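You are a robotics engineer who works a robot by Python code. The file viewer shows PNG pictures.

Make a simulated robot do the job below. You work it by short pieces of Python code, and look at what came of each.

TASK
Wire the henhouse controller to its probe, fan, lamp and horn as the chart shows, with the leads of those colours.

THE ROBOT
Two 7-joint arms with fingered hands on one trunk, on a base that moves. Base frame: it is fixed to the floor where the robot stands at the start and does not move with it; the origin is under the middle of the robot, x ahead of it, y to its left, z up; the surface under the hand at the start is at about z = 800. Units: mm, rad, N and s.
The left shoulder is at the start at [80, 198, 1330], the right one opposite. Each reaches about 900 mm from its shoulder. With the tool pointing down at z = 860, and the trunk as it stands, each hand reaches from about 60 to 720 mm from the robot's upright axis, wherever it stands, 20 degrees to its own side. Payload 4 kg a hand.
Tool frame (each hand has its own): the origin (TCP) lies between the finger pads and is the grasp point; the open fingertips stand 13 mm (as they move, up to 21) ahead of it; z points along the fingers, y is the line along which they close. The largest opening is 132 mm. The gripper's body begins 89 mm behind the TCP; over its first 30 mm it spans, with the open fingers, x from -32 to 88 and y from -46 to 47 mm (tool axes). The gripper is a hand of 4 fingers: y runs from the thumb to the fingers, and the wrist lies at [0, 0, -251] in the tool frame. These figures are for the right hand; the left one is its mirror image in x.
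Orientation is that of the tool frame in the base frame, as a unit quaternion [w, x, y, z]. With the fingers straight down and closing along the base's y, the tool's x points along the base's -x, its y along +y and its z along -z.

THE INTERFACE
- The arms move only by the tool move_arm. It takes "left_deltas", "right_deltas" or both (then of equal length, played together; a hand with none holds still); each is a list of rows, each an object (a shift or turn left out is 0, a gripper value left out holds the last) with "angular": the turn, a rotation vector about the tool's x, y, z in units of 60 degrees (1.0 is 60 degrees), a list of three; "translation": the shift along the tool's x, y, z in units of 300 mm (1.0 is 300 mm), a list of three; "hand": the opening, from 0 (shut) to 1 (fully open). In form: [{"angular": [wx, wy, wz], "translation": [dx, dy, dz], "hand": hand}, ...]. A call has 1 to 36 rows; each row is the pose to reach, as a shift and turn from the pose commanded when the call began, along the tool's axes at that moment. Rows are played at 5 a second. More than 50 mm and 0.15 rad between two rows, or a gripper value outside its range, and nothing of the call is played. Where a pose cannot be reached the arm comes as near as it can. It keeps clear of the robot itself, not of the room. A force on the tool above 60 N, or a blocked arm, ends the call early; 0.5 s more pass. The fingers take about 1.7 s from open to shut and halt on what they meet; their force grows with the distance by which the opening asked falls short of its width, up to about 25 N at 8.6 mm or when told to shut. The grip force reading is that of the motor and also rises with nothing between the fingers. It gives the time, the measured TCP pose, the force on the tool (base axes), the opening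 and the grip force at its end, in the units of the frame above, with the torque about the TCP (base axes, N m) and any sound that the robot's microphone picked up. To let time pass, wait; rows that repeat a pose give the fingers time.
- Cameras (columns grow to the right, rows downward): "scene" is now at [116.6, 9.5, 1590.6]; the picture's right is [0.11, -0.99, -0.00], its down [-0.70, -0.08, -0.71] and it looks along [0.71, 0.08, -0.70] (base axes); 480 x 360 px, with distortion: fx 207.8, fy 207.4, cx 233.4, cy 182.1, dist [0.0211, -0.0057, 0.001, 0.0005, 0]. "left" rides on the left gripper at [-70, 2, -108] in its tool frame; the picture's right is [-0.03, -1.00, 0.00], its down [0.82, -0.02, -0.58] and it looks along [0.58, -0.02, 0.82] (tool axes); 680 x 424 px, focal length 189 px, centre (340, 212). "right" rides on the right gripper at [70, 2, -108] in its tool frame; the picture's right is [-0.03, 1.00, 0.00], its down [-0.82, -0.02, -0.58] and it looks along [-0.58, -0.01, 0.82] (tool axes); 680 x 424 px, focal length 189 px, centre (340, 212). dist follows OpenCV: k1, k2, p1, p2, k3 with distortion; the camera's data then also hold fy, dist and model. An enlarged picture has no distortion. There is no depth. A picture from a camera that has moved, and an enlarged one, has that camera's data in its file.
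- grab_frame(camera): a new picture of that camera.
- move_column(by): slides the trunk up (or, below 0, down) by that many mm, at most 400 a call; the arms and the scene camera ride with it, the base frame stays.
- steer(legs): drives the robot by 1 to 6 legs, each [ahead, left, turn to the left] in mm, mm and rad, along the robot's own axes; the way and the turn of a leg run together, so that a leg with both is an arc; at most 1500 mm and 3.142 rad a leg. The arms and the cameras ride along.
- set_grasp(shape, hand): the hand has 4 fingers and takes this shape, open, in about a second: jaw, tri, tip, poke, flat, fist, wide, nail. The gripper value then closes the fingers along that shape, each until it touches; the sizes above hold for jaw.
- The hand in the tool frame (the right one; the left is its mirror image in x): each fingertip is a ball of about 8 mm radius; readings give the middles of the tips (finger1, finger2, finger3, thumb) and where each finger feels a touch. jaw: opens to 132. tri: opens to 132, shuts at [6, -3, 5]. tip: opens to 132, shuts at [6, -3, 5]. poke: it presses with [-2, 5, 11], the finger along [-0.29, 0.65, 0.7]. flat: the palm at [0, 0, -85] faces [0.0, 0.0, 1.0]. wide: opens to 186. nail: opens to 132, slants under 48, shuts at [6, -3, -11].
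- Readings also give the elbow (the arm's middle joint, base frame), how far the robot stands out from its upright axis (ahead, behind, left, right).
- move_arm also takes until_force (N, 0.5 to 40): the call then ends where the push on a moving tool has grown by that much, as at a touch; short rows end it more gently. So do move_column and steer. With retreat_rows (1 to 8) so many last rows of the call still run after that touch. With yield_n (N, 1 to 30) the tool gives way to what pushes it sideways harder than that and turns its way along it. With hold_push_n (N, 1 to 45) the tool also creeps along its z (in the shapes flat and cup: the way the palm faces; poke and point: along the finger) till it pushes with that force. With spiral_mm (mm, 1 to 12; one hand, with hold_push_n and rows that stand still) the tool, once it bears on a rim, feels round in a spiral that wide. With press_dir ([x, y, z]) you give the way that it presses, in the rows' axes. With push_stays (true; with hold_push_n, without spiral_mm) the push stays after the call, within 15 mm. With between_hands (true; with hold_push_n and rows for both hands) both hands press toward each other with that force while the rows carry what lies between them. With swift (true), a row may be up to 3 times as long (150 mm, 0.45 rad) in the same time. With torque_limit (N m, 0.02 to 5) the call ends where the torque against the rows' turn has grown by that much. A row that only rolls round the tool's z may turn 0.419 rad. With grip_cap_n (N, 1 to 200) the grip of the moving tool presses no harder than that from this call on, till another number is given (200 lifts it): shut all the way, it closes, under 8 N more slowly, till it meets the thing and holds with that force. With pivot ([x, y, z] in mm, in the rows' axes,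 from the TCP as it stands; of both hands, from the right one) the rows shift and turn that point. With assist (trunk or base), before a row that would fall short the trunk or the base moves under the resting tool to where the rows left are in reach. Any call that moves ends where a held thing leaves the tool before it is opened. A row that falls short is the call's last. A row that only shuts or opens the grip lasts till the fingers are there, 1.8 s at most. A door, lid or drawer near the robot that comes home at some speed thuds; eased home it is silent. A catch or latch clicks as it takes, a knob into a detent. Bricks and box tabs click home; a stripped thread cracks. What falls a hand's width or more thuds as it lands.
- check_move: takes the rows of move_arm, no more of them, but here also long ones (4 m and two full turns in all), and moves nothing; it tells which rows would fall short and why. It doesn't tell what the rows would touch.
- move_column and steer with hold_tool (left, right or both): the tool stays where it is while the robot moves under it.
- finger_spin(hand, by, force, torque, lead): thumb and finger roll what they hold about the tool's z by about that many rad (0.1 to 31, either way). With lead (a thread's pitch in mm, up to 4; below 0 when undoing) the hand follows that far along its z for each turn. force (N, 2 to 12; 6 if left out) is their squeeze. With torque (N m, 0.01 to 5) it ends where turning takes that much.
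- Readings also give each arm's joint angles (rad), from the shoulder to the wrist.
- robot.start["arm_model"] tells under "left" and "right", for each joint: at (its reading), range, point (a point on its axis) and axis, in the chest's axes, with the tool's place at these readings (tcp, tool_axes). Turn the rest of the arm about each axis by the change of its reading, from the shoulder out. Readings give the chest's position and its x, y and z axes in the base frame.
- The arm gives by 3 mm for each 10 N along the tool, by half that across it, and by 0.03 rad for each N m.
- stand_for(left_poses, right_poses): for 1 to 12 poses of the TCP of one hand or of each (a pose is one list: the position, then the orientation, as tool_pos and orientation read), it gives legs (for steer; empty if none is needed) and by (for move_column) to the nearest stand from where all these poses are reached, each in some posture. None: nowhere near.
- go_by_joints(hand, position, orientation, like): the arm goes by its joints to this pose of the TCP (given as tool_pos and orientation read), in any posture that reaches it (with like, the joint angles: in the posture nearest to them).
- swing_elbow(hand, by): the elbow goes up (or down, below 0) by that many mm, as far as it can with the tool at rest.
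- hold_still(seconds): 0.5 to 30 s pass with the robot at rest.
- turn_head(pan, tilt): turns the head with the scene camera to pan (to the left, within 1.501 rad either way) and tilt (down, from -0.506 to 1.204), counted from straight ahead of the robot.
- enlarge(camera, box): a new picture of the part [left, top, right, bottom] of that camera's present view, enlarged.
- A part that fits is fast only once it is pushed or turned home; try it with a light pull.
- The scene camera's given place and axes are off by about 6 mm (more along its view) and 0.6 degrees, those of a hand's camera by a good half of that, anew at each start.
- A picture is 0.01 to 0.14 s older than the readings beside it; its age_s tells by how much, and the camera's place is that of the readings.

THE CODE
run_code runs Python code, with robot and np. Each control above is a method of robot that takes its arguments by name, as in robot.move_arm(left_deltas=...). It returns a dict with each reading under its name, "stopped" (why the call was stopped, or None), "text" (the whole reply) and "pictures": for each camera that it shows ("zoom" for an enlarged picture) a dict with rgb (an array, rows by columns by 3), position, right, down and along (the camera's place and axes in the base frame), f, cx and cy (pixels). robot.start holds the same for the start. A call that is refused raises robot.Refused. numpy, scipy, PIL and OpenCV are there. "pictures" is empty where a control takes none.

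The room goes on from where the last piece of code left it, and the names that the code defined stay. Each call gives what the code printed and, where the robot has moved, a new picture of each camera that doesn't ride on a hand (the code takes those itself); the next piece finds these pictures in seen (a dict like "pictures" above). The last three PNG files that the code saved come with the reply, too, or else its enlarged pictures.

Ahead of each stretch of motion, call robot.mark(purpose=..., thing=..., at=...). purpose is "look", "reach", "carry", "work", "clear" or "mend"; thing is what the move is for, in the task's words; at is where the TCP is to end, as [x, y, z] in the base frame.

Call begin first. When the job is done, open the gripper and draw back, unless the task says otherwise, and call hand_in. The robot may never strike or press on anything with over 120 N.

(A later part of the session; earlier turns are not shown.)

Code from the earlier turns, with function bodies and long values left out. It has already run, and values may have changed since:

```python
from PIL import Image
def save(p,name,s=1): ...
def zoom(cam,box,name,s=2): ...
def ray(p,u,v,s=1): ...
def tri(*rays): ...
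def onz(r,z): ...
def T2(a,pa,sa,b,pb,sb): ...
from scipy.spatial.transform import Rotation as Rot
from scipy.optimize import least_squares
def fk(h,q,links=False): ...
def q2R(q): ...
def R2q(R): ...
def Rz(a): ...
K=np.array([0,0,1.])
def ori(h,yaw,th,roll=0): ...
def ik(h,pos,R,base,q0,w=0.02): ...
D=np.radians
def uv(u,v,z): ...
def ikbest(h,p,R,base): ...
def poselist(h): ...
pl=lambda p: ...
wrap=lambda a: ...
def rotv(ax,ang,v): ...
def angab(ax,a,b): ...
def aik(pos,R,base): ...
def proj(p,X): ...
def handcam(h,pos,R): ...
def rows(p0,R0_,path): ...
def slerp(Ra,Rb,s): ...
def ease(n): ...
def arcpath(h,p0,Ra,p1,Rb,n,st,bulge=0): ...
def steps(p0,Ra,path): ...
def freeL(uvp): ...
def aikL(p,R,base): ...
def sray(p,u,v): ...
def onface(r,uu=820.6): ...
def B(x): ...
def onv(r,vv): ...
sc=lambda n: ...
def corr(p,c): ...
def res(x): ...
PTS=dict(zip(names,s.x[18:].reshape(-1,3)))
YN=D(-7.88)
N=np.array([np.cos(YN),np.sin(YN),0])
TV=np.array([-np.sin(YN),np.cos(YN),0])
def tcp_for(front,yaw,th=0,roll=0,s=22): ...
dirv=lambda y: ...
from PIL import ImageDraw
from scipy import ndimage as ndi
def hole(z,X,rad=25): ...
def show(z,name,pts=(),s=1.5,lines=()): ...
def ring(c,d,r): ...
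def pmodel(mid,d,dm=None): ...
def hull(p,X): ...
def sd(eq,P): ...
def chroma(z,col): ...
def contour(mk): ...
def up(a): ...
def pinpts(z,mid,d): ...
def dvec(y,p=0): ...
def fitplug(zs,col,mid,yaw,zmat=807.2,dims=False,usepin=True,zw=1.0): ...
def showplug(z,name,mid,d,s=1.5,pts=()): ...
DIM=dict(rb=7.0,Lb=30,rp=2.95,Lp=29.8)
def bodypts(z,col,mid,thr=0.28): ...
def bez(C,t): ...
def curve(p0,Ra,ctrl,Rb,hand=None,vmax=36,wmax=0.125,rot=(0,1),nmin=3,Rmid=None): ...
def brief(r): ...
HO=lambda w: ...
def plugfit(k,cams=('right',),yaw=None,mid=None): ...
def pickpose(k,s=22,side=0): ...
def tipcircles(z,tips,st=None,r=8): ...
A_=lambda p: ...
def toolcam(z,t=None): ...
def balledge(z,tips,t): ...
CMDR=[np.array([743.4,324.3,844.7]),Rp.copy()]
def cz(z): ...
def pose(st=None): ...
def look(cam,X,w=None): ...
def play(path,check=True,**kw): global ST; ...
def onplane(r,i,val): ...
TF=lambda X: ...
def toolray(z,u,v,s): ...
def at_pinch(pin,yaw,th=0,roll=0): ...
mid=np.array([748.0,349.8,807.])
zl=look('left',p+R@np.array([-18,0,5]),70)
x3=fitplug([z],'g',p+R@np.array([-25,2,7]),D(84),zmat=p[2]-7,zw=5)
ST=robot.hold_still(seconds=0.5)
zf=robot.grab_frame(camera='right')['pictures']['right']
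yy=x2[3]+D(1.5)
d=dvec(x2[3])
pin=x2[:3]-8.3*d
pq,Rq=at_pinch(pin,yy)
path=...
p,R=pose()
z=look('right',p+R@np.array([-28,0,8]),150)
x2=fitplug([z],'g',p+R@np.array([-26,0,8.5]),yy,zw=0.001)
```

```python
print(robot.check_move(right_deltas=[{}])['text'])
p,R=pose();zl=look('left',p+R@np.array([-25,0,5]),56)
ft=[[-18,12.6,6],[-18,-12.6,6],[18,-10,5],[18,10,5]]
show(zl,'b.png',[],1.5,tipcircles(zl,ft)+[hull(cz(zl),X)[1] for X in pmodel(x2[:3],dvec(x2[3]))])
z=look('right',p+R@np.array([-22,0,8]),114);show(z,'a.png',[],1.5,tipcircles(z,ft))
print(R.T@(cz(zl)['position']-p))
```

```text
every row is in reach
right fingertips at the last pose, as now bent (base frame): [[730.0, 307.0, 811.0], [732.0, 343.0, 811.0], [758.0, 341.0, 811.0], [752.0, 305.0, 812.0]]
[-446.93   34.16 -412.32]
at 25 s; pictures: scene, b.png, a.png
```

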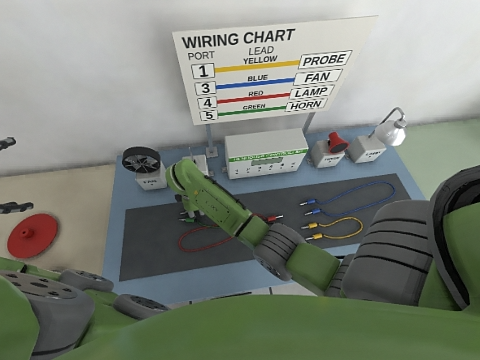

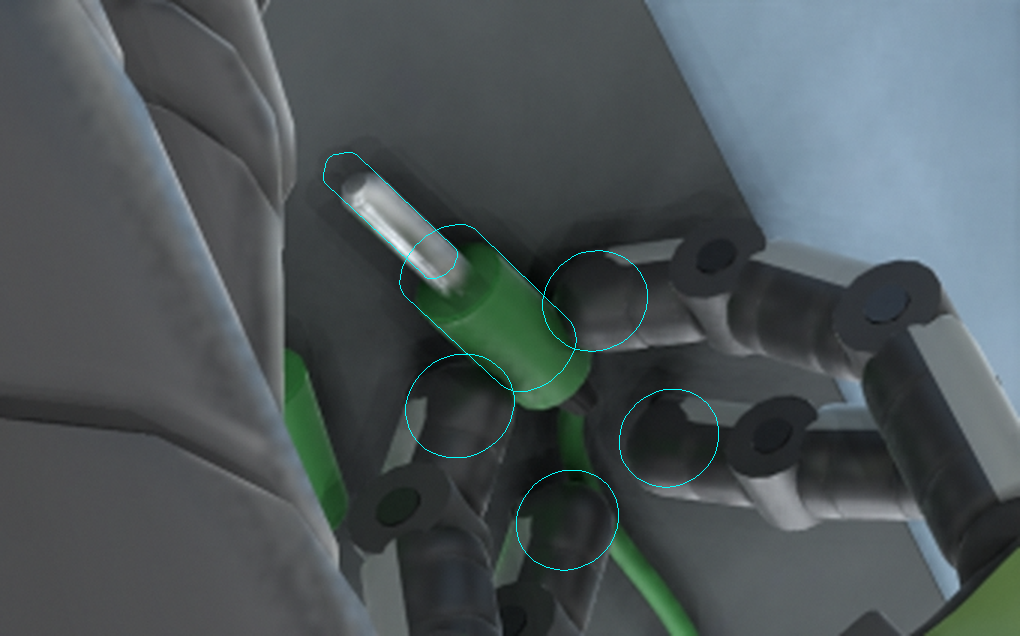

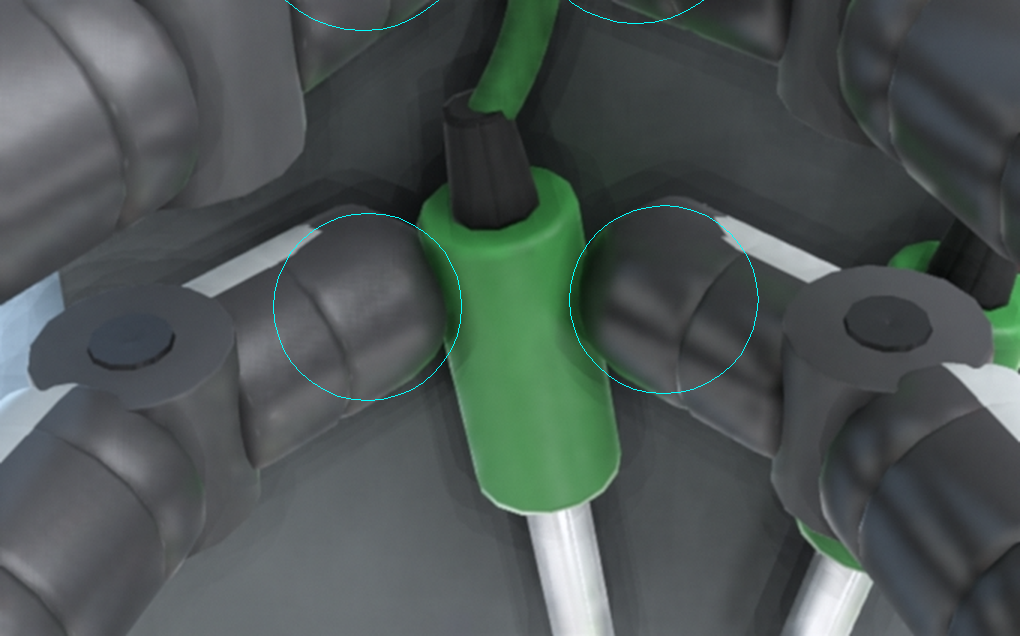

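```python
CMDR[0]=np.array([743.6,323.8,817.0]);p,R=pose()
robot.mark(purpose='carry',thing='green lead, first plug',at=tcp_for(PTS['5'],YN)[0].tolist())
play([(p,R,0.0),(p,R,0.0)],check=False)
if ST['stopped']: print('stopped')
play([(p+K*h,R,0.0) for h in (5,14,26,38)],check=False)
p,R=pose();z=look('right',p+R@np.array([-30,0,8]),150);show(z,'a.png')
zl=look('left',p+R@np.array([-25,0,5]),70);show(zl,'b.png')
```

```text
t 26.2 stopped None tcp [744.3 323.9 817.4] uvz [692.9 422.9 817.4] F [-0.9, -0.5, 2.9] T [0.06, -0.01, 0.0] w 0.0 gf 25.4
right_mean force: [0.22, -0.18, 2.98]
right_fingertips: [[17.5, 4.4, 5.1], [-18.1, 11.2, 4.9], [-17.8, -12.1, 5.2], [20.0, -2.1, 4.3]]
right_touch: [-, [-18.5, 6.0, 6.4], [-18.0, -7.5, 7.0], -]
right_joint angles: [-0.735, -0.222, 0.944, 0.972, 2.426, 2.096, -0.023]
meas-cmd [0.7 0.1 0.4] [-0.15  0.17  0.01]
t 27.8 stopped None tcp [743.5 323.8 854.8] uvz [692.1 422.7 854.8] F [-1.0, -0.7, 0.5] T [0.0, 0.02, -0.04] w 0.0 gf 25.0
right_fingertips: [[17.5, 4.4, 5.1], [-18.7, 9.7, 5.3], [-17.8, -12.1, 5.2], [20.0, -2.1, 4.3]]
right_touch: [-, [-19.1, 5.6, 7.1], [-18.2, -7.5, 6.2], -]
right_joint angles: [-0.735, -0.264, 1.054, 0.988, 2.344, 2.231, -0.101]
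meas-cmd [-0.1  0.  -0.2] [-0.15  0.17  0.01]
at 28 s; pictures: scene, a.png, b.png
```

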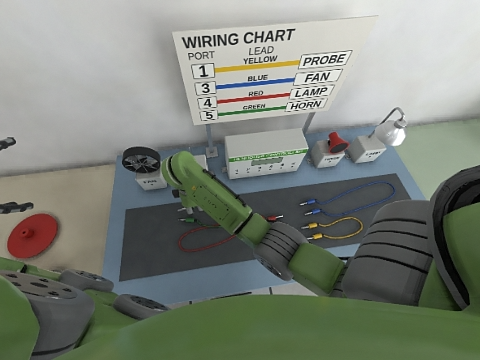

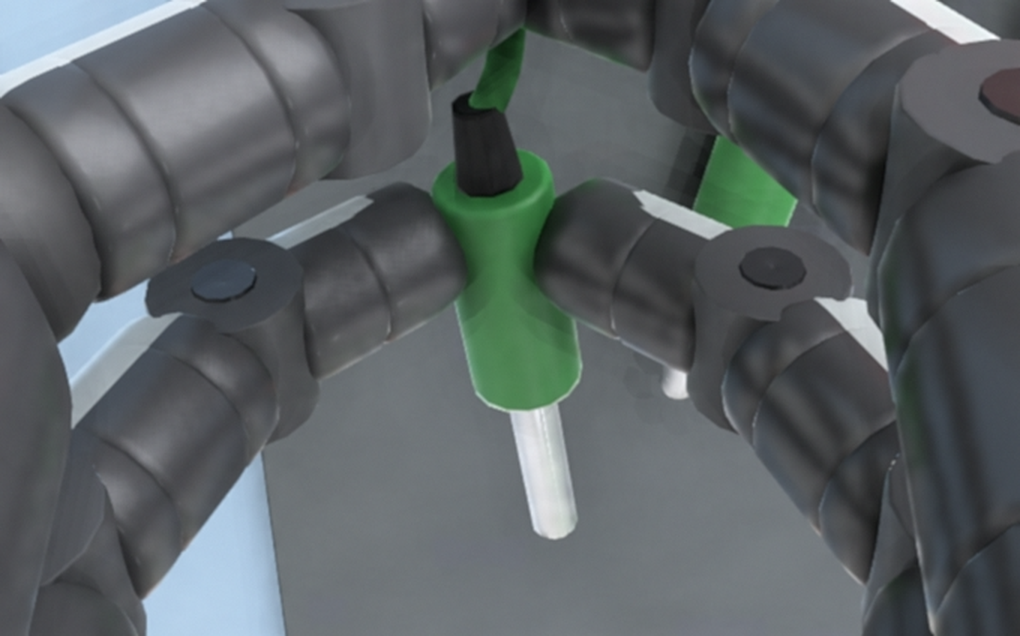

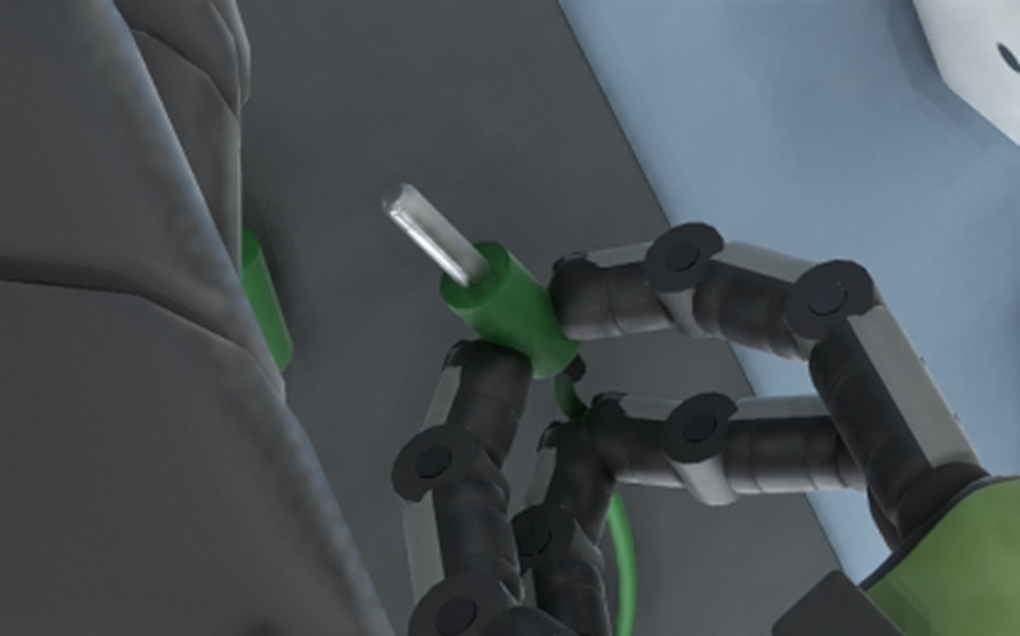

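```python
def pmodel(mid,d,dm=None):
    dm=dm or DIM;h=dm['Lb']/2;rb=dm['rb'];rp=dm['rp'];fl=1.3
    body=np.vstack([ring(mid+sg*d*(h-fl+fl*np.sin(a)),d,rb-fl+fl*np.cos(a)) for sg in (1,-1) for a in (0,.5,1.0,np.pi/2)])
    e=h+dm['Lp'];pin=np.vstack([ring(mid+d*h,d,rp),ring(mid+d*(e-2.2),d,rp),ring(mid+d*(e-1),d,rp*.83),ring(mid+d*e,d,rp*.45)])
    return body,pin
x2=fitplug([z],'g',p+R@np.array([-24,0,6.5]),yy+D(7),zmat=p[2]-6.5,zw=5);print('tool',R.T@(x2[:3]-p),np.degrees(x2[3]-yy))
x3=fitplug([z],'g',x2[:3],x2[3],zw=0.001);print('free: tool',R.T@(x3[:3]-p),np.degrees(x3[3]-yy))
showplug(z,'a.png',x2[:3],dvec(x2[3]))
HM=R.T@(x2[:3]-p);HD=R.T@dvec(x2[3])
SOCK={k:PTS[k].copy() for k in ['1','3','4','5','horn','lamp','probe','fan']}
for k,dv in {'1':-1.3,'3':-2,'4':-2,'5':-2.2,'horn':-3.5,'lamp':-3.5,'probe':0,'fan':1}.items():SOCK[k]+=TV*dv
def inspose(k,gap,roll=0):
    dy=np.arctan2(HD[1],-HD[0]);R=Rot.from_rotvec(N*roll).as_matrix()@ori('right',YN-dy,0)
    return SOCK[k]-N*gap-R@(HM+HD*44.8),R
pq,Rq=inspose('5',11);print(B(pq),Rq@HD,N)
path=curve(p,R,[uv(685,400,905),uv(680,100,915),pq-N*45+K*10,pq],Rq,None,rot=(0.05,.75));print(len(path),steps(p,R,path))
print(max((q+Rr@(HM+HD*45))@N for q,Rr,_ in path))
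play(path)
p,R=pose();z=look('right',SOCK['5']-N*20,150);showplug(z,'a.png',p+R@HM,R@HD,pts=[SOCK['5']])
zl=look('left',SOCK['5']-N*20,70);showplug(zl,'b.png',p+R@HM,R@HD,pts=[SOCK['5']])
```

```text
tool [-22.54   0.17   6.5 ] 6.3772084942424225
free: tool [-28.36   0.1   12.75] 6.321320714600338
[729.1  76.2 848.5] [ 0.99 -0.14  0.  ] [ 0.99 -0.14  0.  ]
18 (np.float64(25.095641820338553), 0.13440748708701183)
796.4875420308966
t 31.9 stopped None tcp [733.3 -24.5 847.2] uvz [729.7  76.3 847.2] F [-0.3, 0.5, -0.1] T [0.03, 0.0, -0.01] w 0.0 gf 25.6
right_fingertips: [[17.5, 4.4, 5.1], [-18.7, 9.7, 5.3], [-17.8, -12.1, 5.2], [18.8, -0.6, 3.9]]
right_touch: [-, [-19.4, 6.7, 6.7], [-18.8, -7.1, 7.7], -]
right_joint angles: [0.215, -0.445, 0.955, 1.326, 2.281, 2.325, 0.62]
meas-cmd [ 0.67 -0.02 -1.26] [0.24 0.09 0.22]
at 32 s; pictures: scene, a.png, b.png
```

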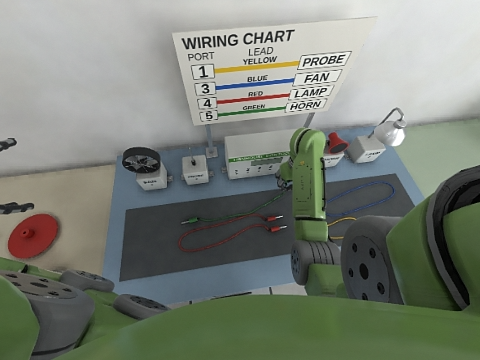

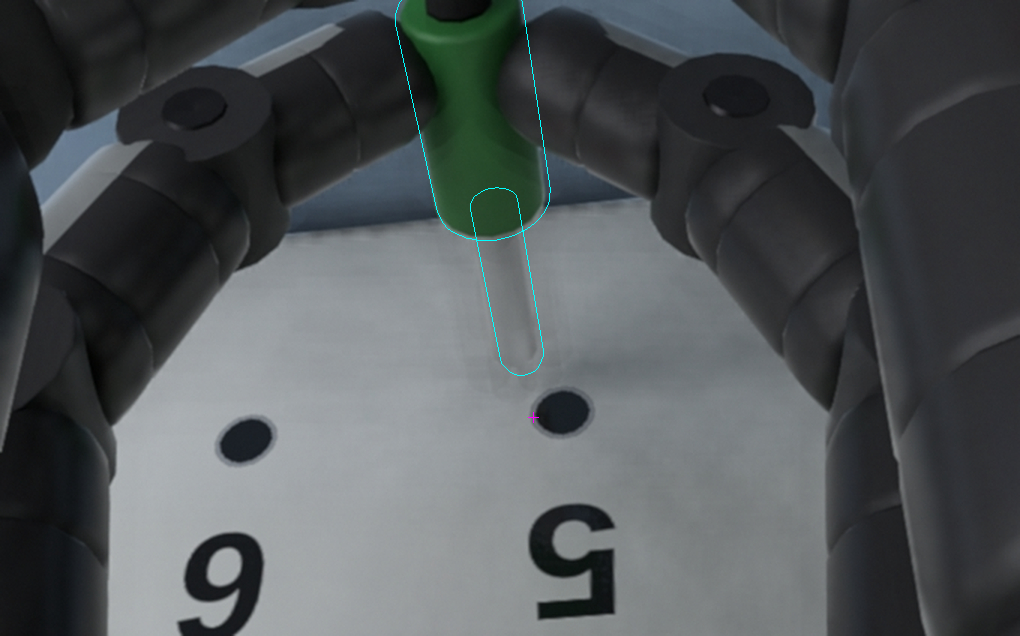

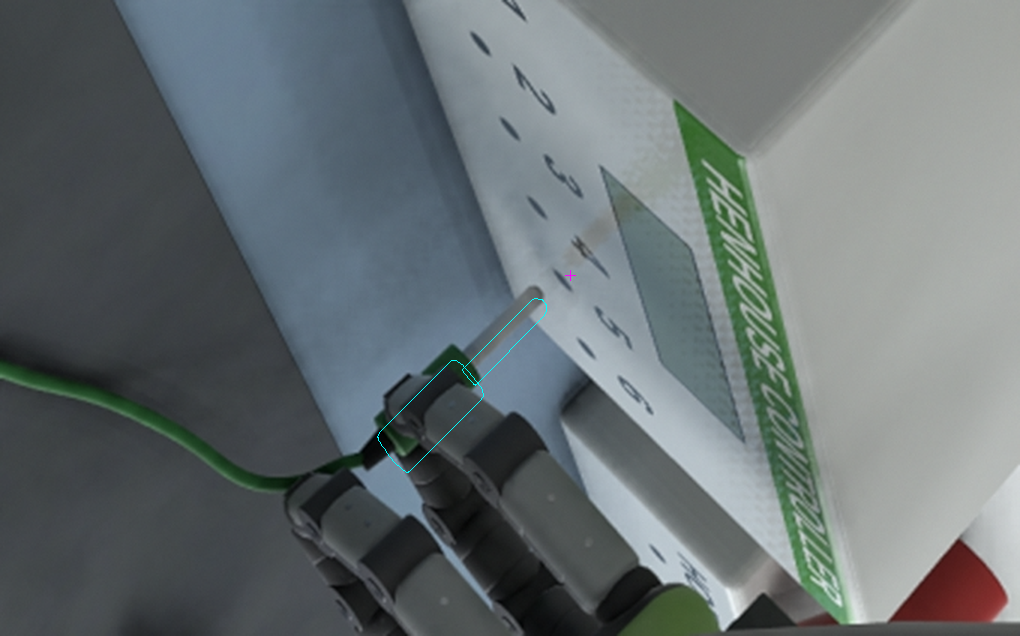

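```python
def enh(z,name,box,s=4,lines=(),pts=()):
    I=np.asarray(z['rgb'],float)[box[1]:box[3],box[0]:box[2]];lo,hi=np.percentile(I,[3,99]);I=np.clip((I-lo)/(hi-lo),0,1)*255
    im=Image.fromarray(I.astype(np.uint8)).resize(((box[2]-box[0])*s,(box[3]-box[1])*s),Image.BICUBIC);d=ImageDraw.Draw(im)
    for Ls in lines:d.line([tuple(q) for q in (np.array(Ls)-box[:2])*s],fill=(0,255,255))
    for q in pts:u,v=(np.array(q)-box[:2])*s;d.line([u-6,v,u+6,v],fill=(255,0,255));d.line([u,v-6,u,v+6],fill=(255,0,255))
    im.save(name)
zr=look('right',SOCK['5']-N*20,114);zl=look('left',SOCK['5']-N*30,56)
hr=hole(zr,SOCK['5'],40);print(hr,hole(zl,SOCK['5'],20))
show(zr,'a.png');show(zl,'b.png')
zs=look('scene',SOCK['5']-N*30,40);show(zs,'c.png',[SOCK['5']],2)
```

```text
[386.24 298.42] [394.  160.5]
at 32 s; pictures: a.png, b.png, c.png
```

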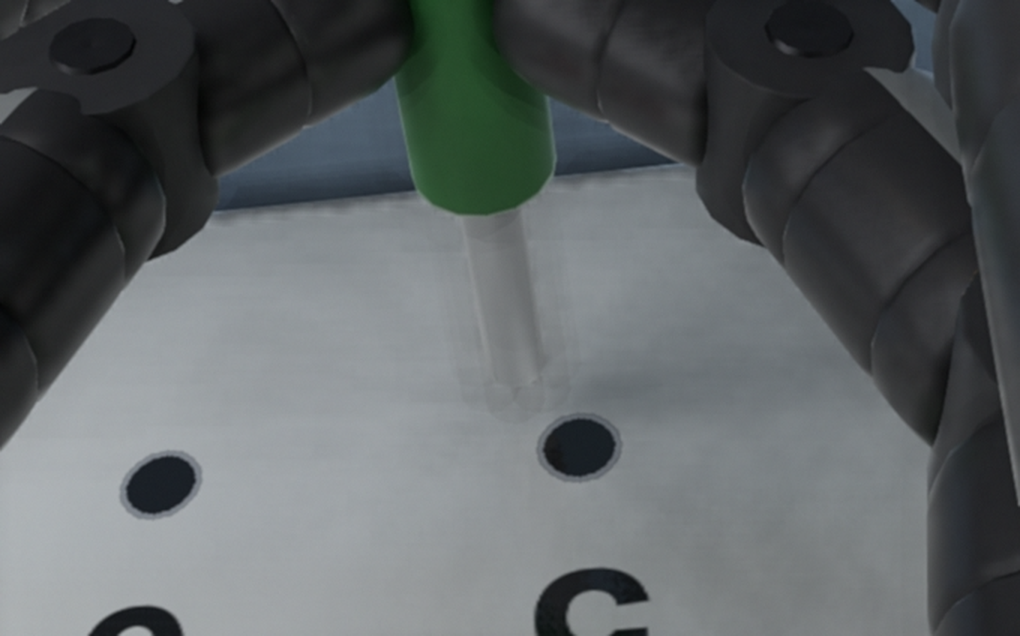

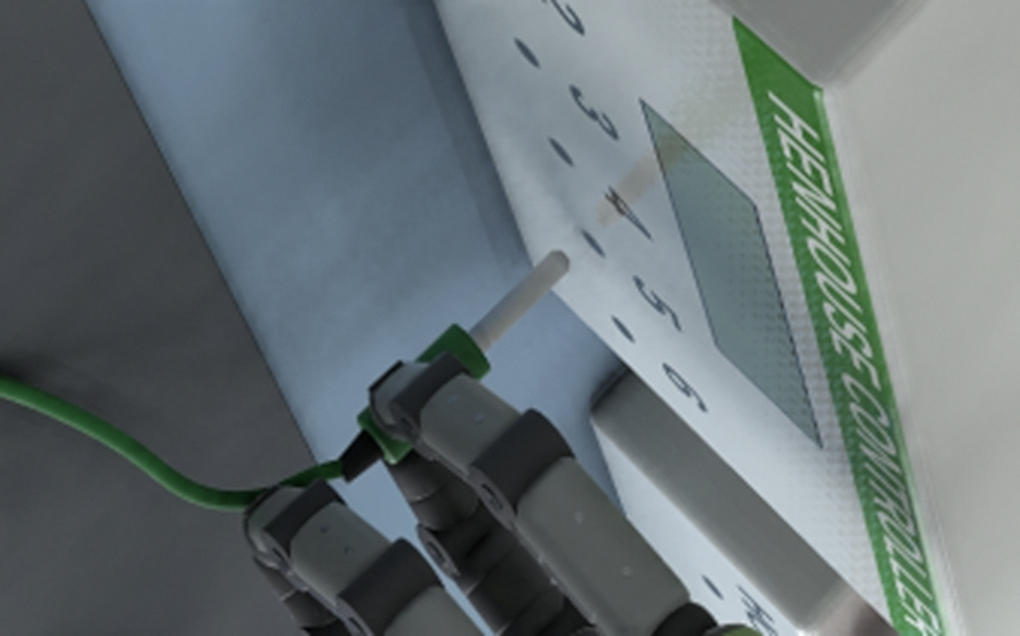

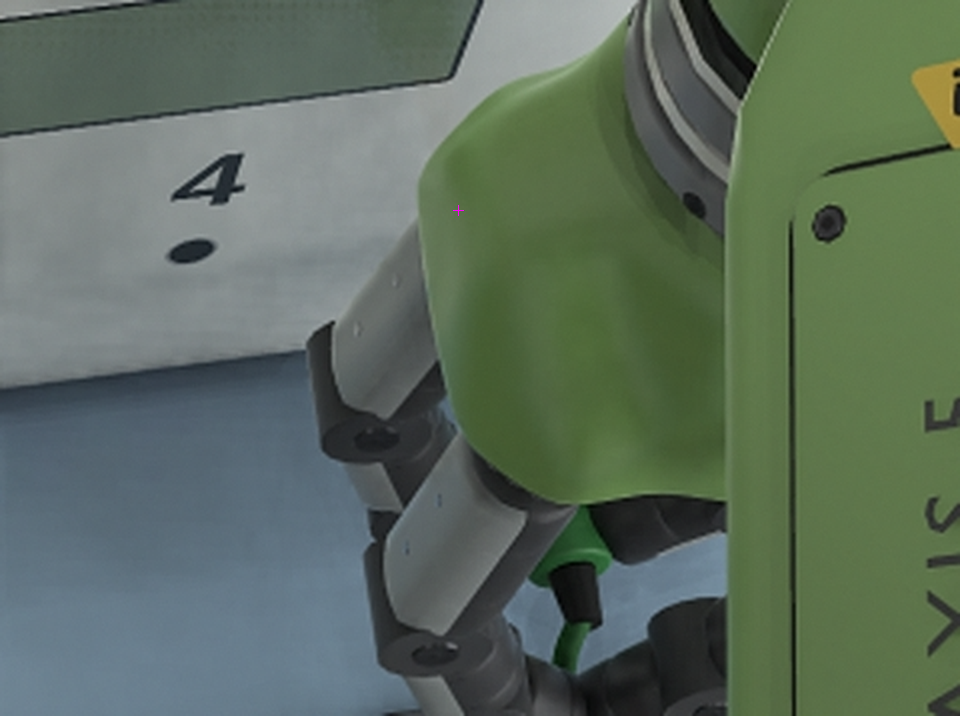

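```python
def silh(c,mid,d):
    body,pin=pmodel(mid,d);eb,pb=hull(c,body);ep,pn=hull(c,pin);S=[]
    ax=proj(c,np.array([mid-15*d,mid+15*d]));e=(ax[1]-ax[0]);L=np.linalg.norm(e);e/=L
    for poly,kind in ((pb,0),(pn,1)):
        cen=poly[:-1].mean(0);cl=np.r_[0,np.cumsum(np.linalg.norm(np.diff(poly,axis=0),axis=1))]
        for s_ in np.arange(0,cl[-1],2.5):
            i=min(np.searchsorted(cl,s_,'right')-1,len(poly)-2);t=poly[i+1]-poly[i];q=poly[i]+t*(s_-cl[i])/(cl[i+1]-cl[i]);n=np.array([t[1],-t[0]]);n/=np.linalg.norm(n)
            if n@(q-cen)<0:n=-n
            if kind==1 and sd(eb,q[None])[0]<4: continue
            if kind==0 and sd(ep,q[None])[0]<2: continue
            S.append((kind,*q,*n,(q-ax[0])@e/L))
    return np.array(S)
def edges(z,S,col,rng):
    I=ndi.gaussian_filter(np.asarray(z['rgb'],float),(1,1,0));G=I.mean(2);C=ndi.gaussian_filter(chroma(z,col),1);rr=np.arange(-rng-1,rng+1.01,.25);out=[]
    H,W=G.shape
    for kind,u,v,nx,ny,t in S:
        if not(5<u<W-5 and 5<v<H-5):continue
        if kind==0 and z['cam']=='right' and 0.08<t<0.66: continue
        if kind==0 and z['cam']=='left' and t<0.66: continue
        P=np.array([u,v])+np.outer(rr,[nx,ny])-.5
        if kind==0: a=ndi.map_coordinates(C,[P[:,1],P[:,0]],order=1);g=a[:-8]-a[8:]
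        else: a=np.stack([ndi.map_coordinates(I[...,k],[P[:,1],P[:,0]],order=1) for k in range(3)],1);g=np.linalg.norm(a[:-8]-a[8:],axis=1)
        j=g.argmax()
        if g[j]>2.5 and 0<j<len(g)-1: out.append((kind,*(P[j+4]+.5)))
    return np.array(out)
def shifted(z,X,obs):
    c=dict(cz(z));o=obs-proj(c,X);c['cx']+=o[0];c['cy']+=o[1];return c
def fitheld(views,col,mid,d,prior=None):
    x=np.r_[mid,np.arctan2(d[1],d[0]),np.arcsin(d[2])]
    for rng in (6,4,3,2.5):
        Es=[edges(z,silh(c,x[:3],dvec(*x[3:])),col,rng) for z,c in views]
        def f(x):
            b,pn=pmodel(x[:3],dvec(*x[3:]));r=[]
            for (z,c),E in zip(views,Es):
                r+=[sd(hull(c,b)[0],E[E[:,0]==0,1:]),sd(hull(c,pn)[0],E[E[:,0]==1,1:])]
            if prior is not None:r.append(prior(x))
            return np.concatenate(r)
        s=least_squares(f,x,loss='cauchy',f_scale=.8,x_scale=[1,1,1,.02,.02]);x=s.x
    print('fit med',np.median(abs(s.fun)).round(2),[len(E) for E in Es]);return x
def drawv(z,c,x,name,X=None):
    q=dict(z);show(z,name,[],1.5,[hull(c,P)[1] for P in pmodel(x[:3],dvec(*x[3:]))])
hl=np.array([594,243])/1.5
Xs=onface(ray(cz(zr),*hr),SOCK['5']@N);print('socket by right cam',B(Xs),'stereo',B(tri(ray(cz(zr),*hr),ray(cz(zl),*hl))[0]))
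cl_=shifted(zl,Xs,hl)
tipc,e=tri(ray(cz(zr),516,360,1.5),ray(cl_,555,264,1.5));print('tip centre - socket',B(tipc)-B(Xs),e,'tool',R.T@(tipc-p))
d0=R@HD;x=fitheld([(zr,cz(zr)),(zl,cl_)],'g',tipc-42.3*d0,d0);d=dvec(*x[3:]);tip=x[:3]+44.8*d
print('tip-socket',B(tip)-B(Xs),'yaw err',np.degrees(x[3]-YN),'pitch',np.degrees(x[4]),'mid tool',R.T@(x[:3]-p))
drawv(zr,cz(zr),x,'a.png');drawv(zl,cl_,x,'b.png')
```

```text
socket by right cam [807.3  78.  841.6] stereo [803.9  78.3 843.7]
tip centre - socket [-8.5 -5.6 -5.7] [0.3, 0.3] tool [-69.67   4.02  12.61]
fit med 0.49 [171, 94]
tip-socket [-5.5 -5.6 -5.7] yaw err -0.6688636474972136 pitch 0.3165926811943598 mid tool [-28.15  -0.11  12.85]
at 32 s; pictures: a.png, b.png
```

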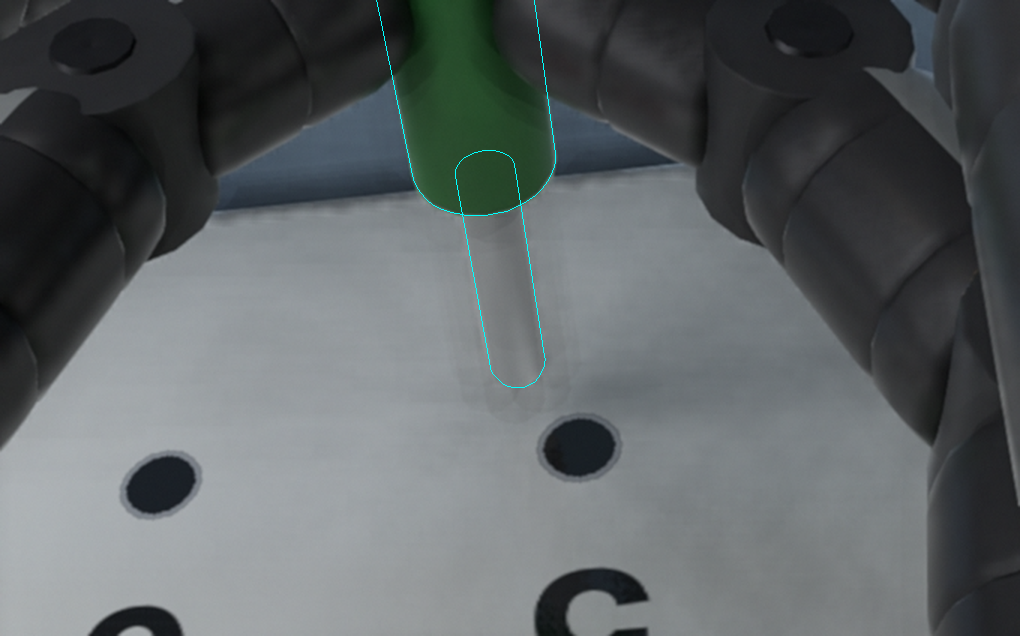

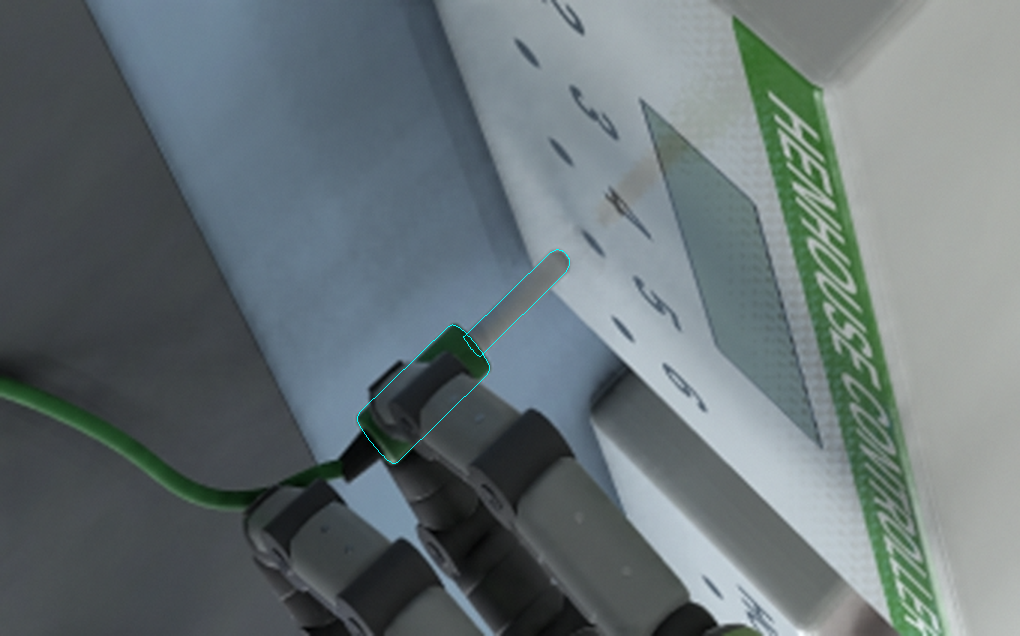

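```python
SOCK['5']=Xs;HM=R.T@(x[:3]-p);HD=R.T@d
pq,Rq=inspose('5',2.5);print(pq-p)
play([((p+pq)/2,slerp(R,Rq,.5),None),(pq,Rq,None)])
def align(k,col,hl=None,save_=True):
    global HM,HD
    p,R=pose();zr=look('right',SOCK[k]-N*20,114);zl=look('left',SOCK[k]-N*30,56)
    hr=hole(zr,SOCK[k],45);h2=hole(zl,SOCK[k],22)
    print('holes',hr,h2);return zr,zl
zr,zl=align('5','g');p,R=pose();cl2=dict(cz(zl));cl2['cx']+=cl_['cx']-cz(Zl0:=zl)['cx']*0-0 if False else 0
show(zr,'a.png');show(zl,'b.png')
```

```text
[3.53 4.24 5.74]
t 33.0 stopped None tcp [735.9 -20.6 853.8] uvz [731.8  80.5 853.8] F [0.2, 1.1, -0.6] T [-0.01, -0.04, -0.02] w 0.0 gf 25.2
right_fingertips: [[17.5, 4.4, 5.1], [-18.7, 9.7, 5.3], [-18.4, -11.0, 4.6], [18.8, -0.6, 3.9]]
right_touch: [-, [-18.1, 6.1, 6.6], [-18.1, -6.6, 7.1], -]
right_joint angles: [0.201, -0.445, 0.974, 1.321, 2.262, 2.349, 0.609]
meas-cmd [-0.26 -0.36 -0.4 ] [0.38 0.3  0.31]
holes [367.58 301.43] [407.65 175.75]
at 33 s; pictures: scene, a.png, b.png
```

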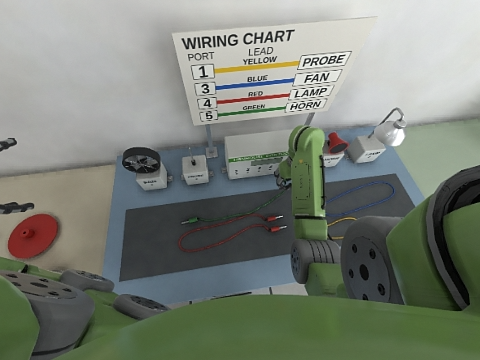

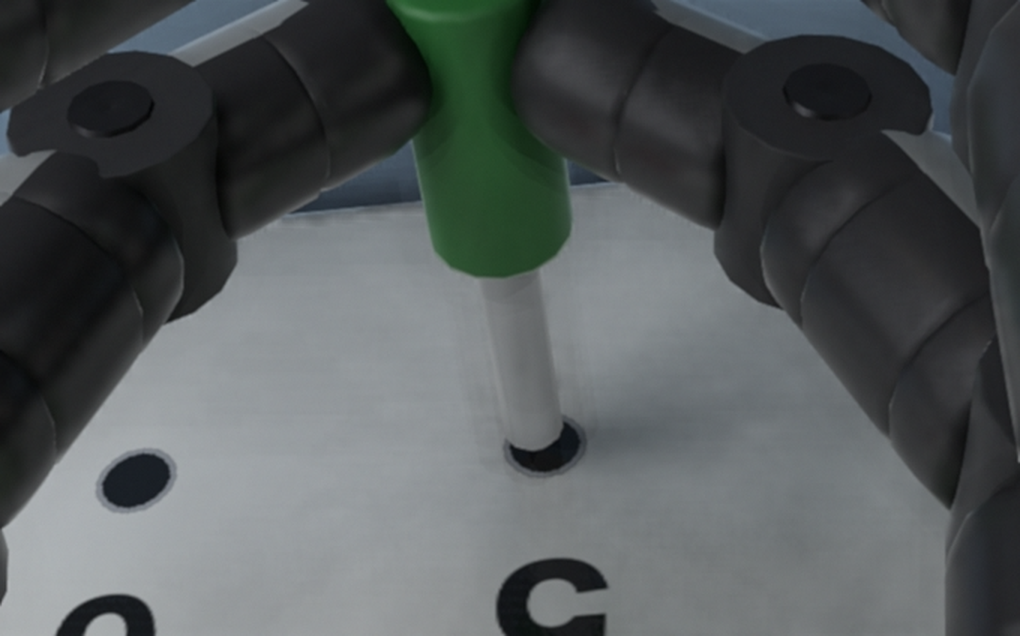

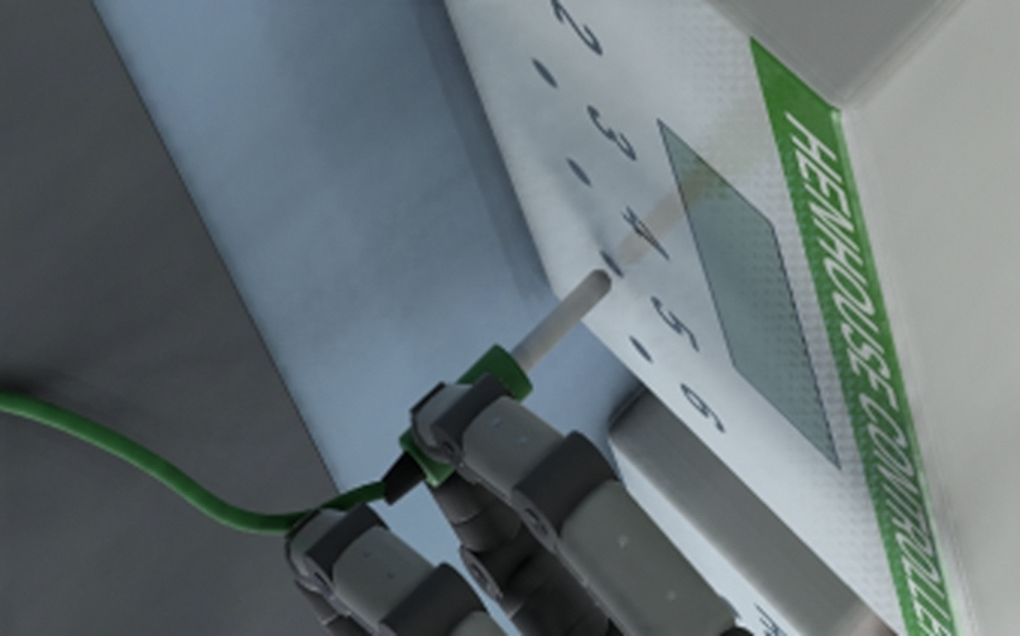

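```python
def relfit(k,col,zr,zl,hr,hl):
    global HM,HD
    p,R=pose();Xs=onface(ray(cz(zr),*hr),SOCK[k]@N);views=[(zr,cz(zr))];pr=None
    if zl is not None: views.append((zl,shifted(zl,Xs,hl)))
    x=fitheld(views,col,p+R@HM,R@HD,pr);d=dvec(*x[3:]);tip=x[:3]+44.8*d
    print('socket',B(Xs),'tip-socket',B(tip)-B(Xs),'yaw err %.1f pitch %.1f'%(np.degrees(x[3]-YN),np.degrees(x[4])),'mid tool',R.T@(x[:3]-p))
    for (z,c),n in zip(views,'ab'):drawv(z,c,x,n+'.png')
    SOCK[k]=Xs;HM=R.T@(x[:3]-p);HD=R.T@d;return x
x=relfit('5','g',zr,zl,np.array([544,446])/1.5,np.array([612,264])/1.5)
```

```text
fit med 0.28 [167, 97]
socket [807.3  78.4 840.5] tip-socket [-2.4 -0.4  1. ] yaw err 0.1 pitch 0.4 mid tool [-28.27  -0.15  13.05]
at 33 s; pictures: a.png, b.png
```

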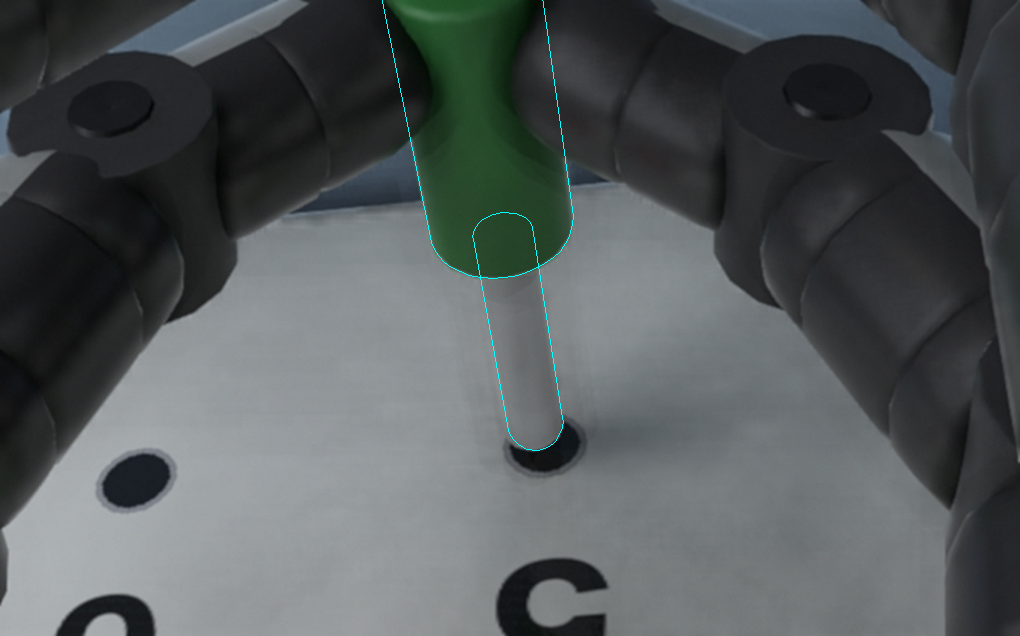

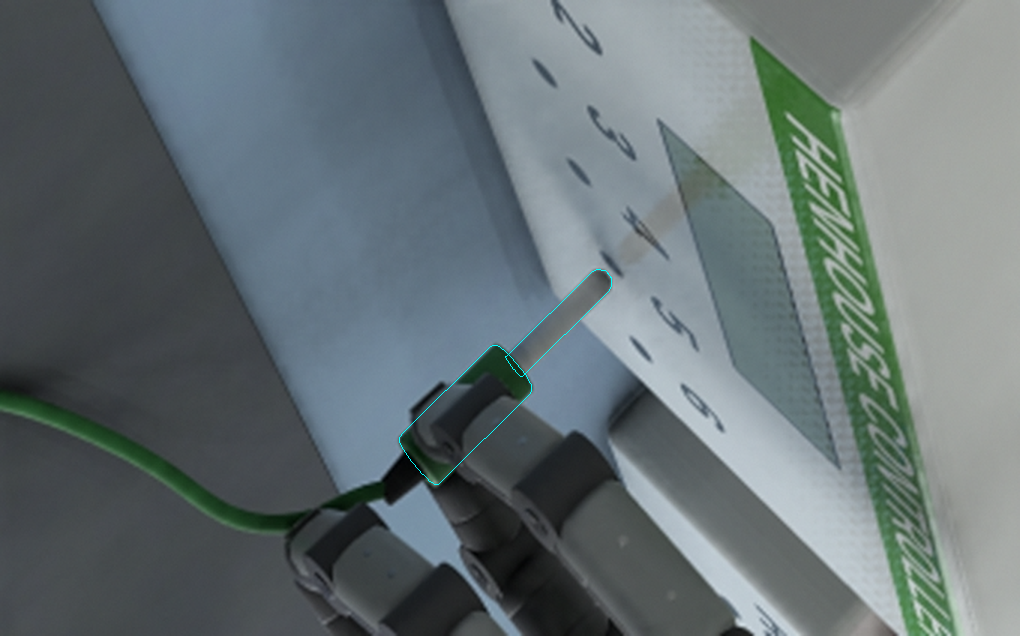

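```python
p,R=pose();tip=p+R@(HM+44.8*HD);off=SOCK['5']-tip;off-=N*(off@N);g0=(SOCK['5']-tip)@N
P0=p+off*0.85+N*g0
robot.mark(purpose='work',thing='green plug into port 5',at=(P0+N*30).tolist())
play([(P0+N*s_,R,None) for s_ in (-1.2,2,6,10,14,18,22,26,29,32)],until_force=12)
print('depth',(np.array(ST['right_tool_pos'])-P0)@N)
def cmdpose():
    t=robot.check_move(right_deltas=[{}])['text'];F=np.array(eval(t[t.index('[['):t.index(']]')+2]));return F.mean(0)-CMDR[1]@np.array(ST['right_fingertips']).mean(0)
print('cmd depth',(cmdpose()-P0)@N)
zr=look('right',SOCK['5']-N*20,150);show(zr,'a.png');zl=look('left',SOCK['5']-N*20,70);show(zl,'b.png')
```

```text
t 35.7 stopped stopped in row 10 (right hand): the force on the tool changed by as much as was asked; the commanded pose now lies on the row's line, as far along as the tool got tcp [759.5 -22.1 854. ] uvz [755.4  82.2 854. ] F [-1.0, -0.2, 0.3] T [-0.03, 0.01, -0.04] w 0.0 gf 25.2
right_fingertips: [[17.5, 4.4, 5.1], [-18.7, 9.7, 5.3], [-18.2, -11.7, 5.0], [18.8, -0.6, 3.9]]
right_touch: [-, [-19.6, 6.6, 7.6], [-19.0, -7.4, 6.3], -]
right_joint angles: [0.183, -0.347, 0.937, 1.253, 2.271, 2.339, 0.634]
stopped in row 10 (right hand): the force on the tool changed by as much as was asked; the commanded pose now lies on the row's line, as far along as the tool got
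meas-cmd [-10.77   2.52   0.6 ] [0.37 0.19 0.42]
depth 20.98223513392755
cmd depth 20.561145339380765
at 36 s; pictures: scene, a.png, b.png
```

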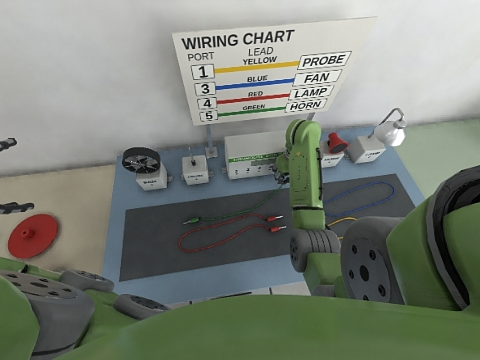

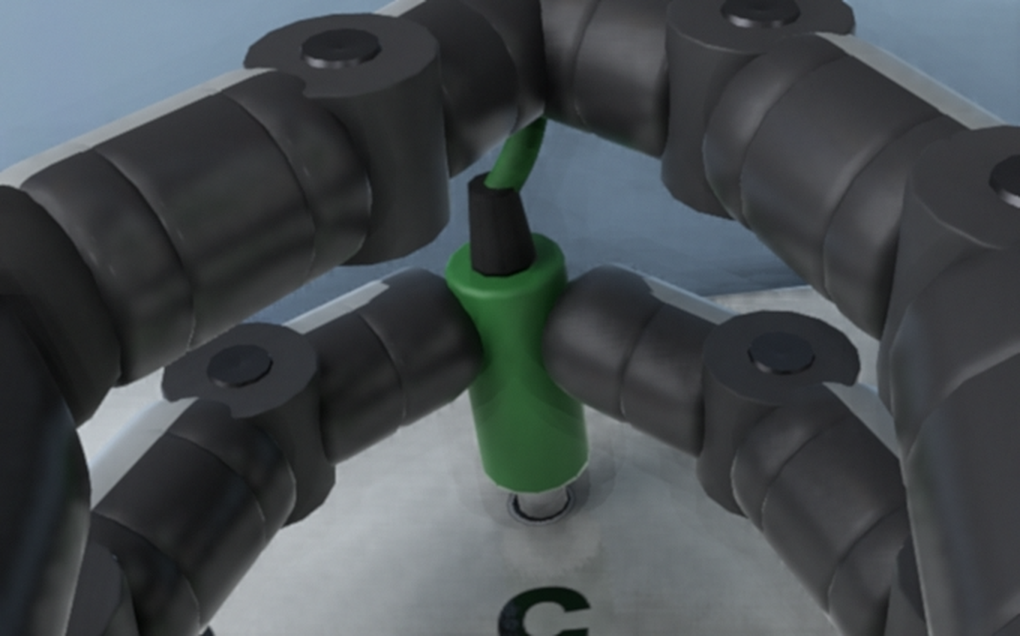

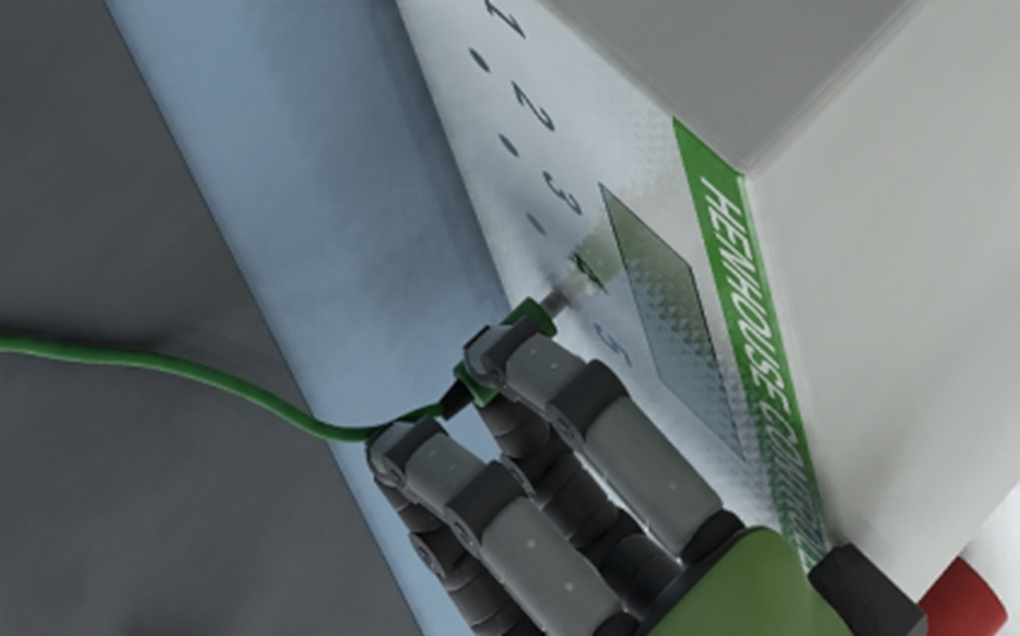

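```python
CMDR[0]=P0+N*20.7;p,R=pose()
ST=robot.move_arm(right_deltas=[{}]*4,hold_push_n=8,press_dir=[float(v) for v in R.T@N]);brief(ST)
print('depth',(np.array(ST['right_tool_pos'])-P0)@N,'cmd',(cmdpose()-P0)@N,'T.v',np.array(ST['right_wrist_torque'])@TV)
zl=look('left',p+R@np.array([-45,0,-105]),56);show(zl,'b.png')
zr=look('right',SOCK['5']-N*20,150);show(zr,'a.png')
```

```text
t 36.8 stopped None tcp [759.8 -22.2 853.9] uvz [755.7  82.2 853.9] F [-5.5, -1.1, 1.3] T [0.0, 0.07, -0.05] w 0.0 gf 24.5
right_mean force: [-4.54, -0.93, 2.13]
right_fingertips: [[17.5, 4.4, 5.1], [-18.7, 9.7, 5.3], [-18.2, -11.7, 5.0], [18.8, -0.6, 3.9]]
right_touch: [-, [-19.1, 6.2, 7.4], [-18.2, -6.5, 7.3], -]
right_joint angles: [0.183, -0.337, 0.934, 1.244, 2.271, 2.339, 0.635]
depth 21.293112226418568 cmd 23.849006216992517 T.v 0.0693390166062575
at 37 s; pictures: scene, b.png, a.png
```

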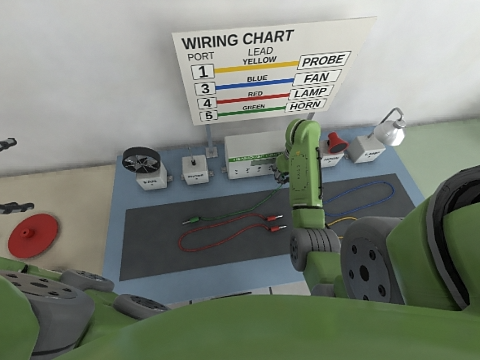

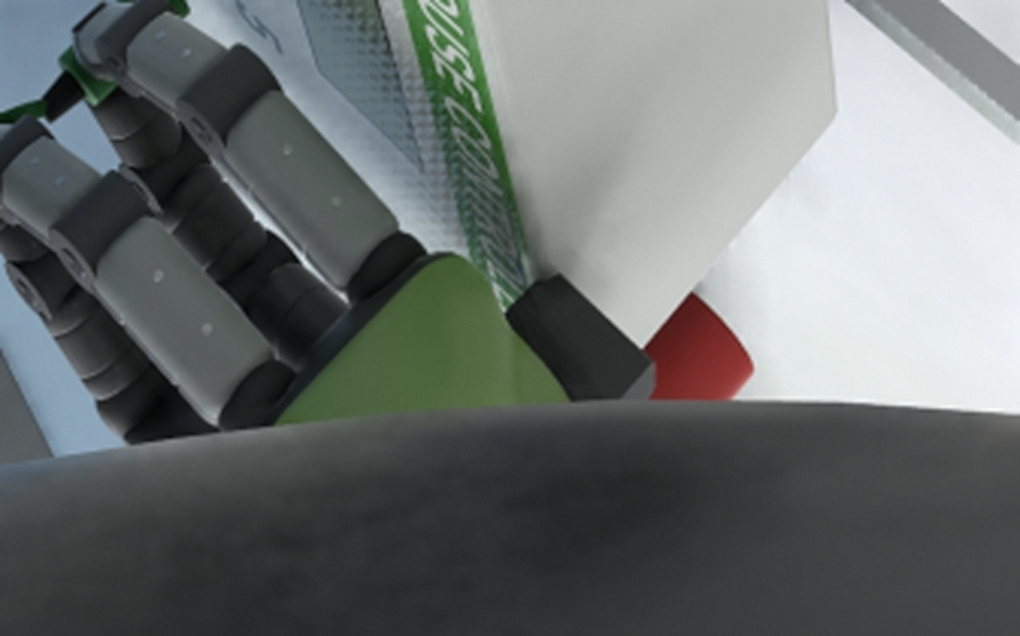

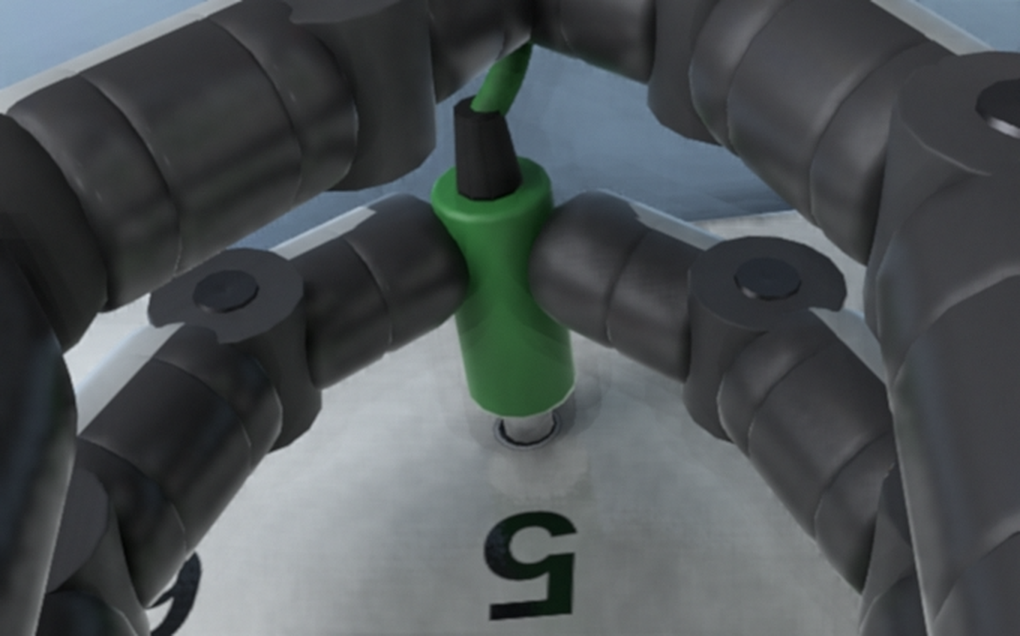

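```python
ST=robot.move_arm(right_deltas=[{}]*6,hold_push_n=18,press_dir=[float(v) for v in R.T@N]);brief(ST)
print('depth',(np.array(ST['right_tool_pos'])-P0)@N,'cmd',(cmdpose()-P0)@N,'T.v',np.array(ST['right_wrist_torque'])@TV)
zl=look('left',SOCK['5']-N*20,56);show(zl,'b.png')
zr=look('right',SOCK['5']-N*20,150);show(zr,'a.png')
```

```text
t 38.5 stopped None tcp [765.6 -22.5 854.5] uvz [761.5  82.7 854.5] F [-12.3, 0.4, 3.8] T [-0.01, 0.04, -0.04] w 0.0 gf 25.3
right_mean force: [-11.36, 0.32, 2.5]
right_fingertips: [[17.5, 4.4, 5.1], [-18.7, 9.7, 5.3], [-18.2, -11.7, 5.0], [18.8, -0.6, 3.9]]
right_touch: [-, [-18.7, 6.7, 6.6], [-17.7, -7.3, 7.0], -]
right_joint angles: [0.182, -0.311, 0.925, 1.223, 2.271, 2.339, 0.637]
depth 27.07947466632985 cmd 31.415285352305418 T.v 0.038251307357151175
at 38 s; pictures: scene, b.png, a.png
```

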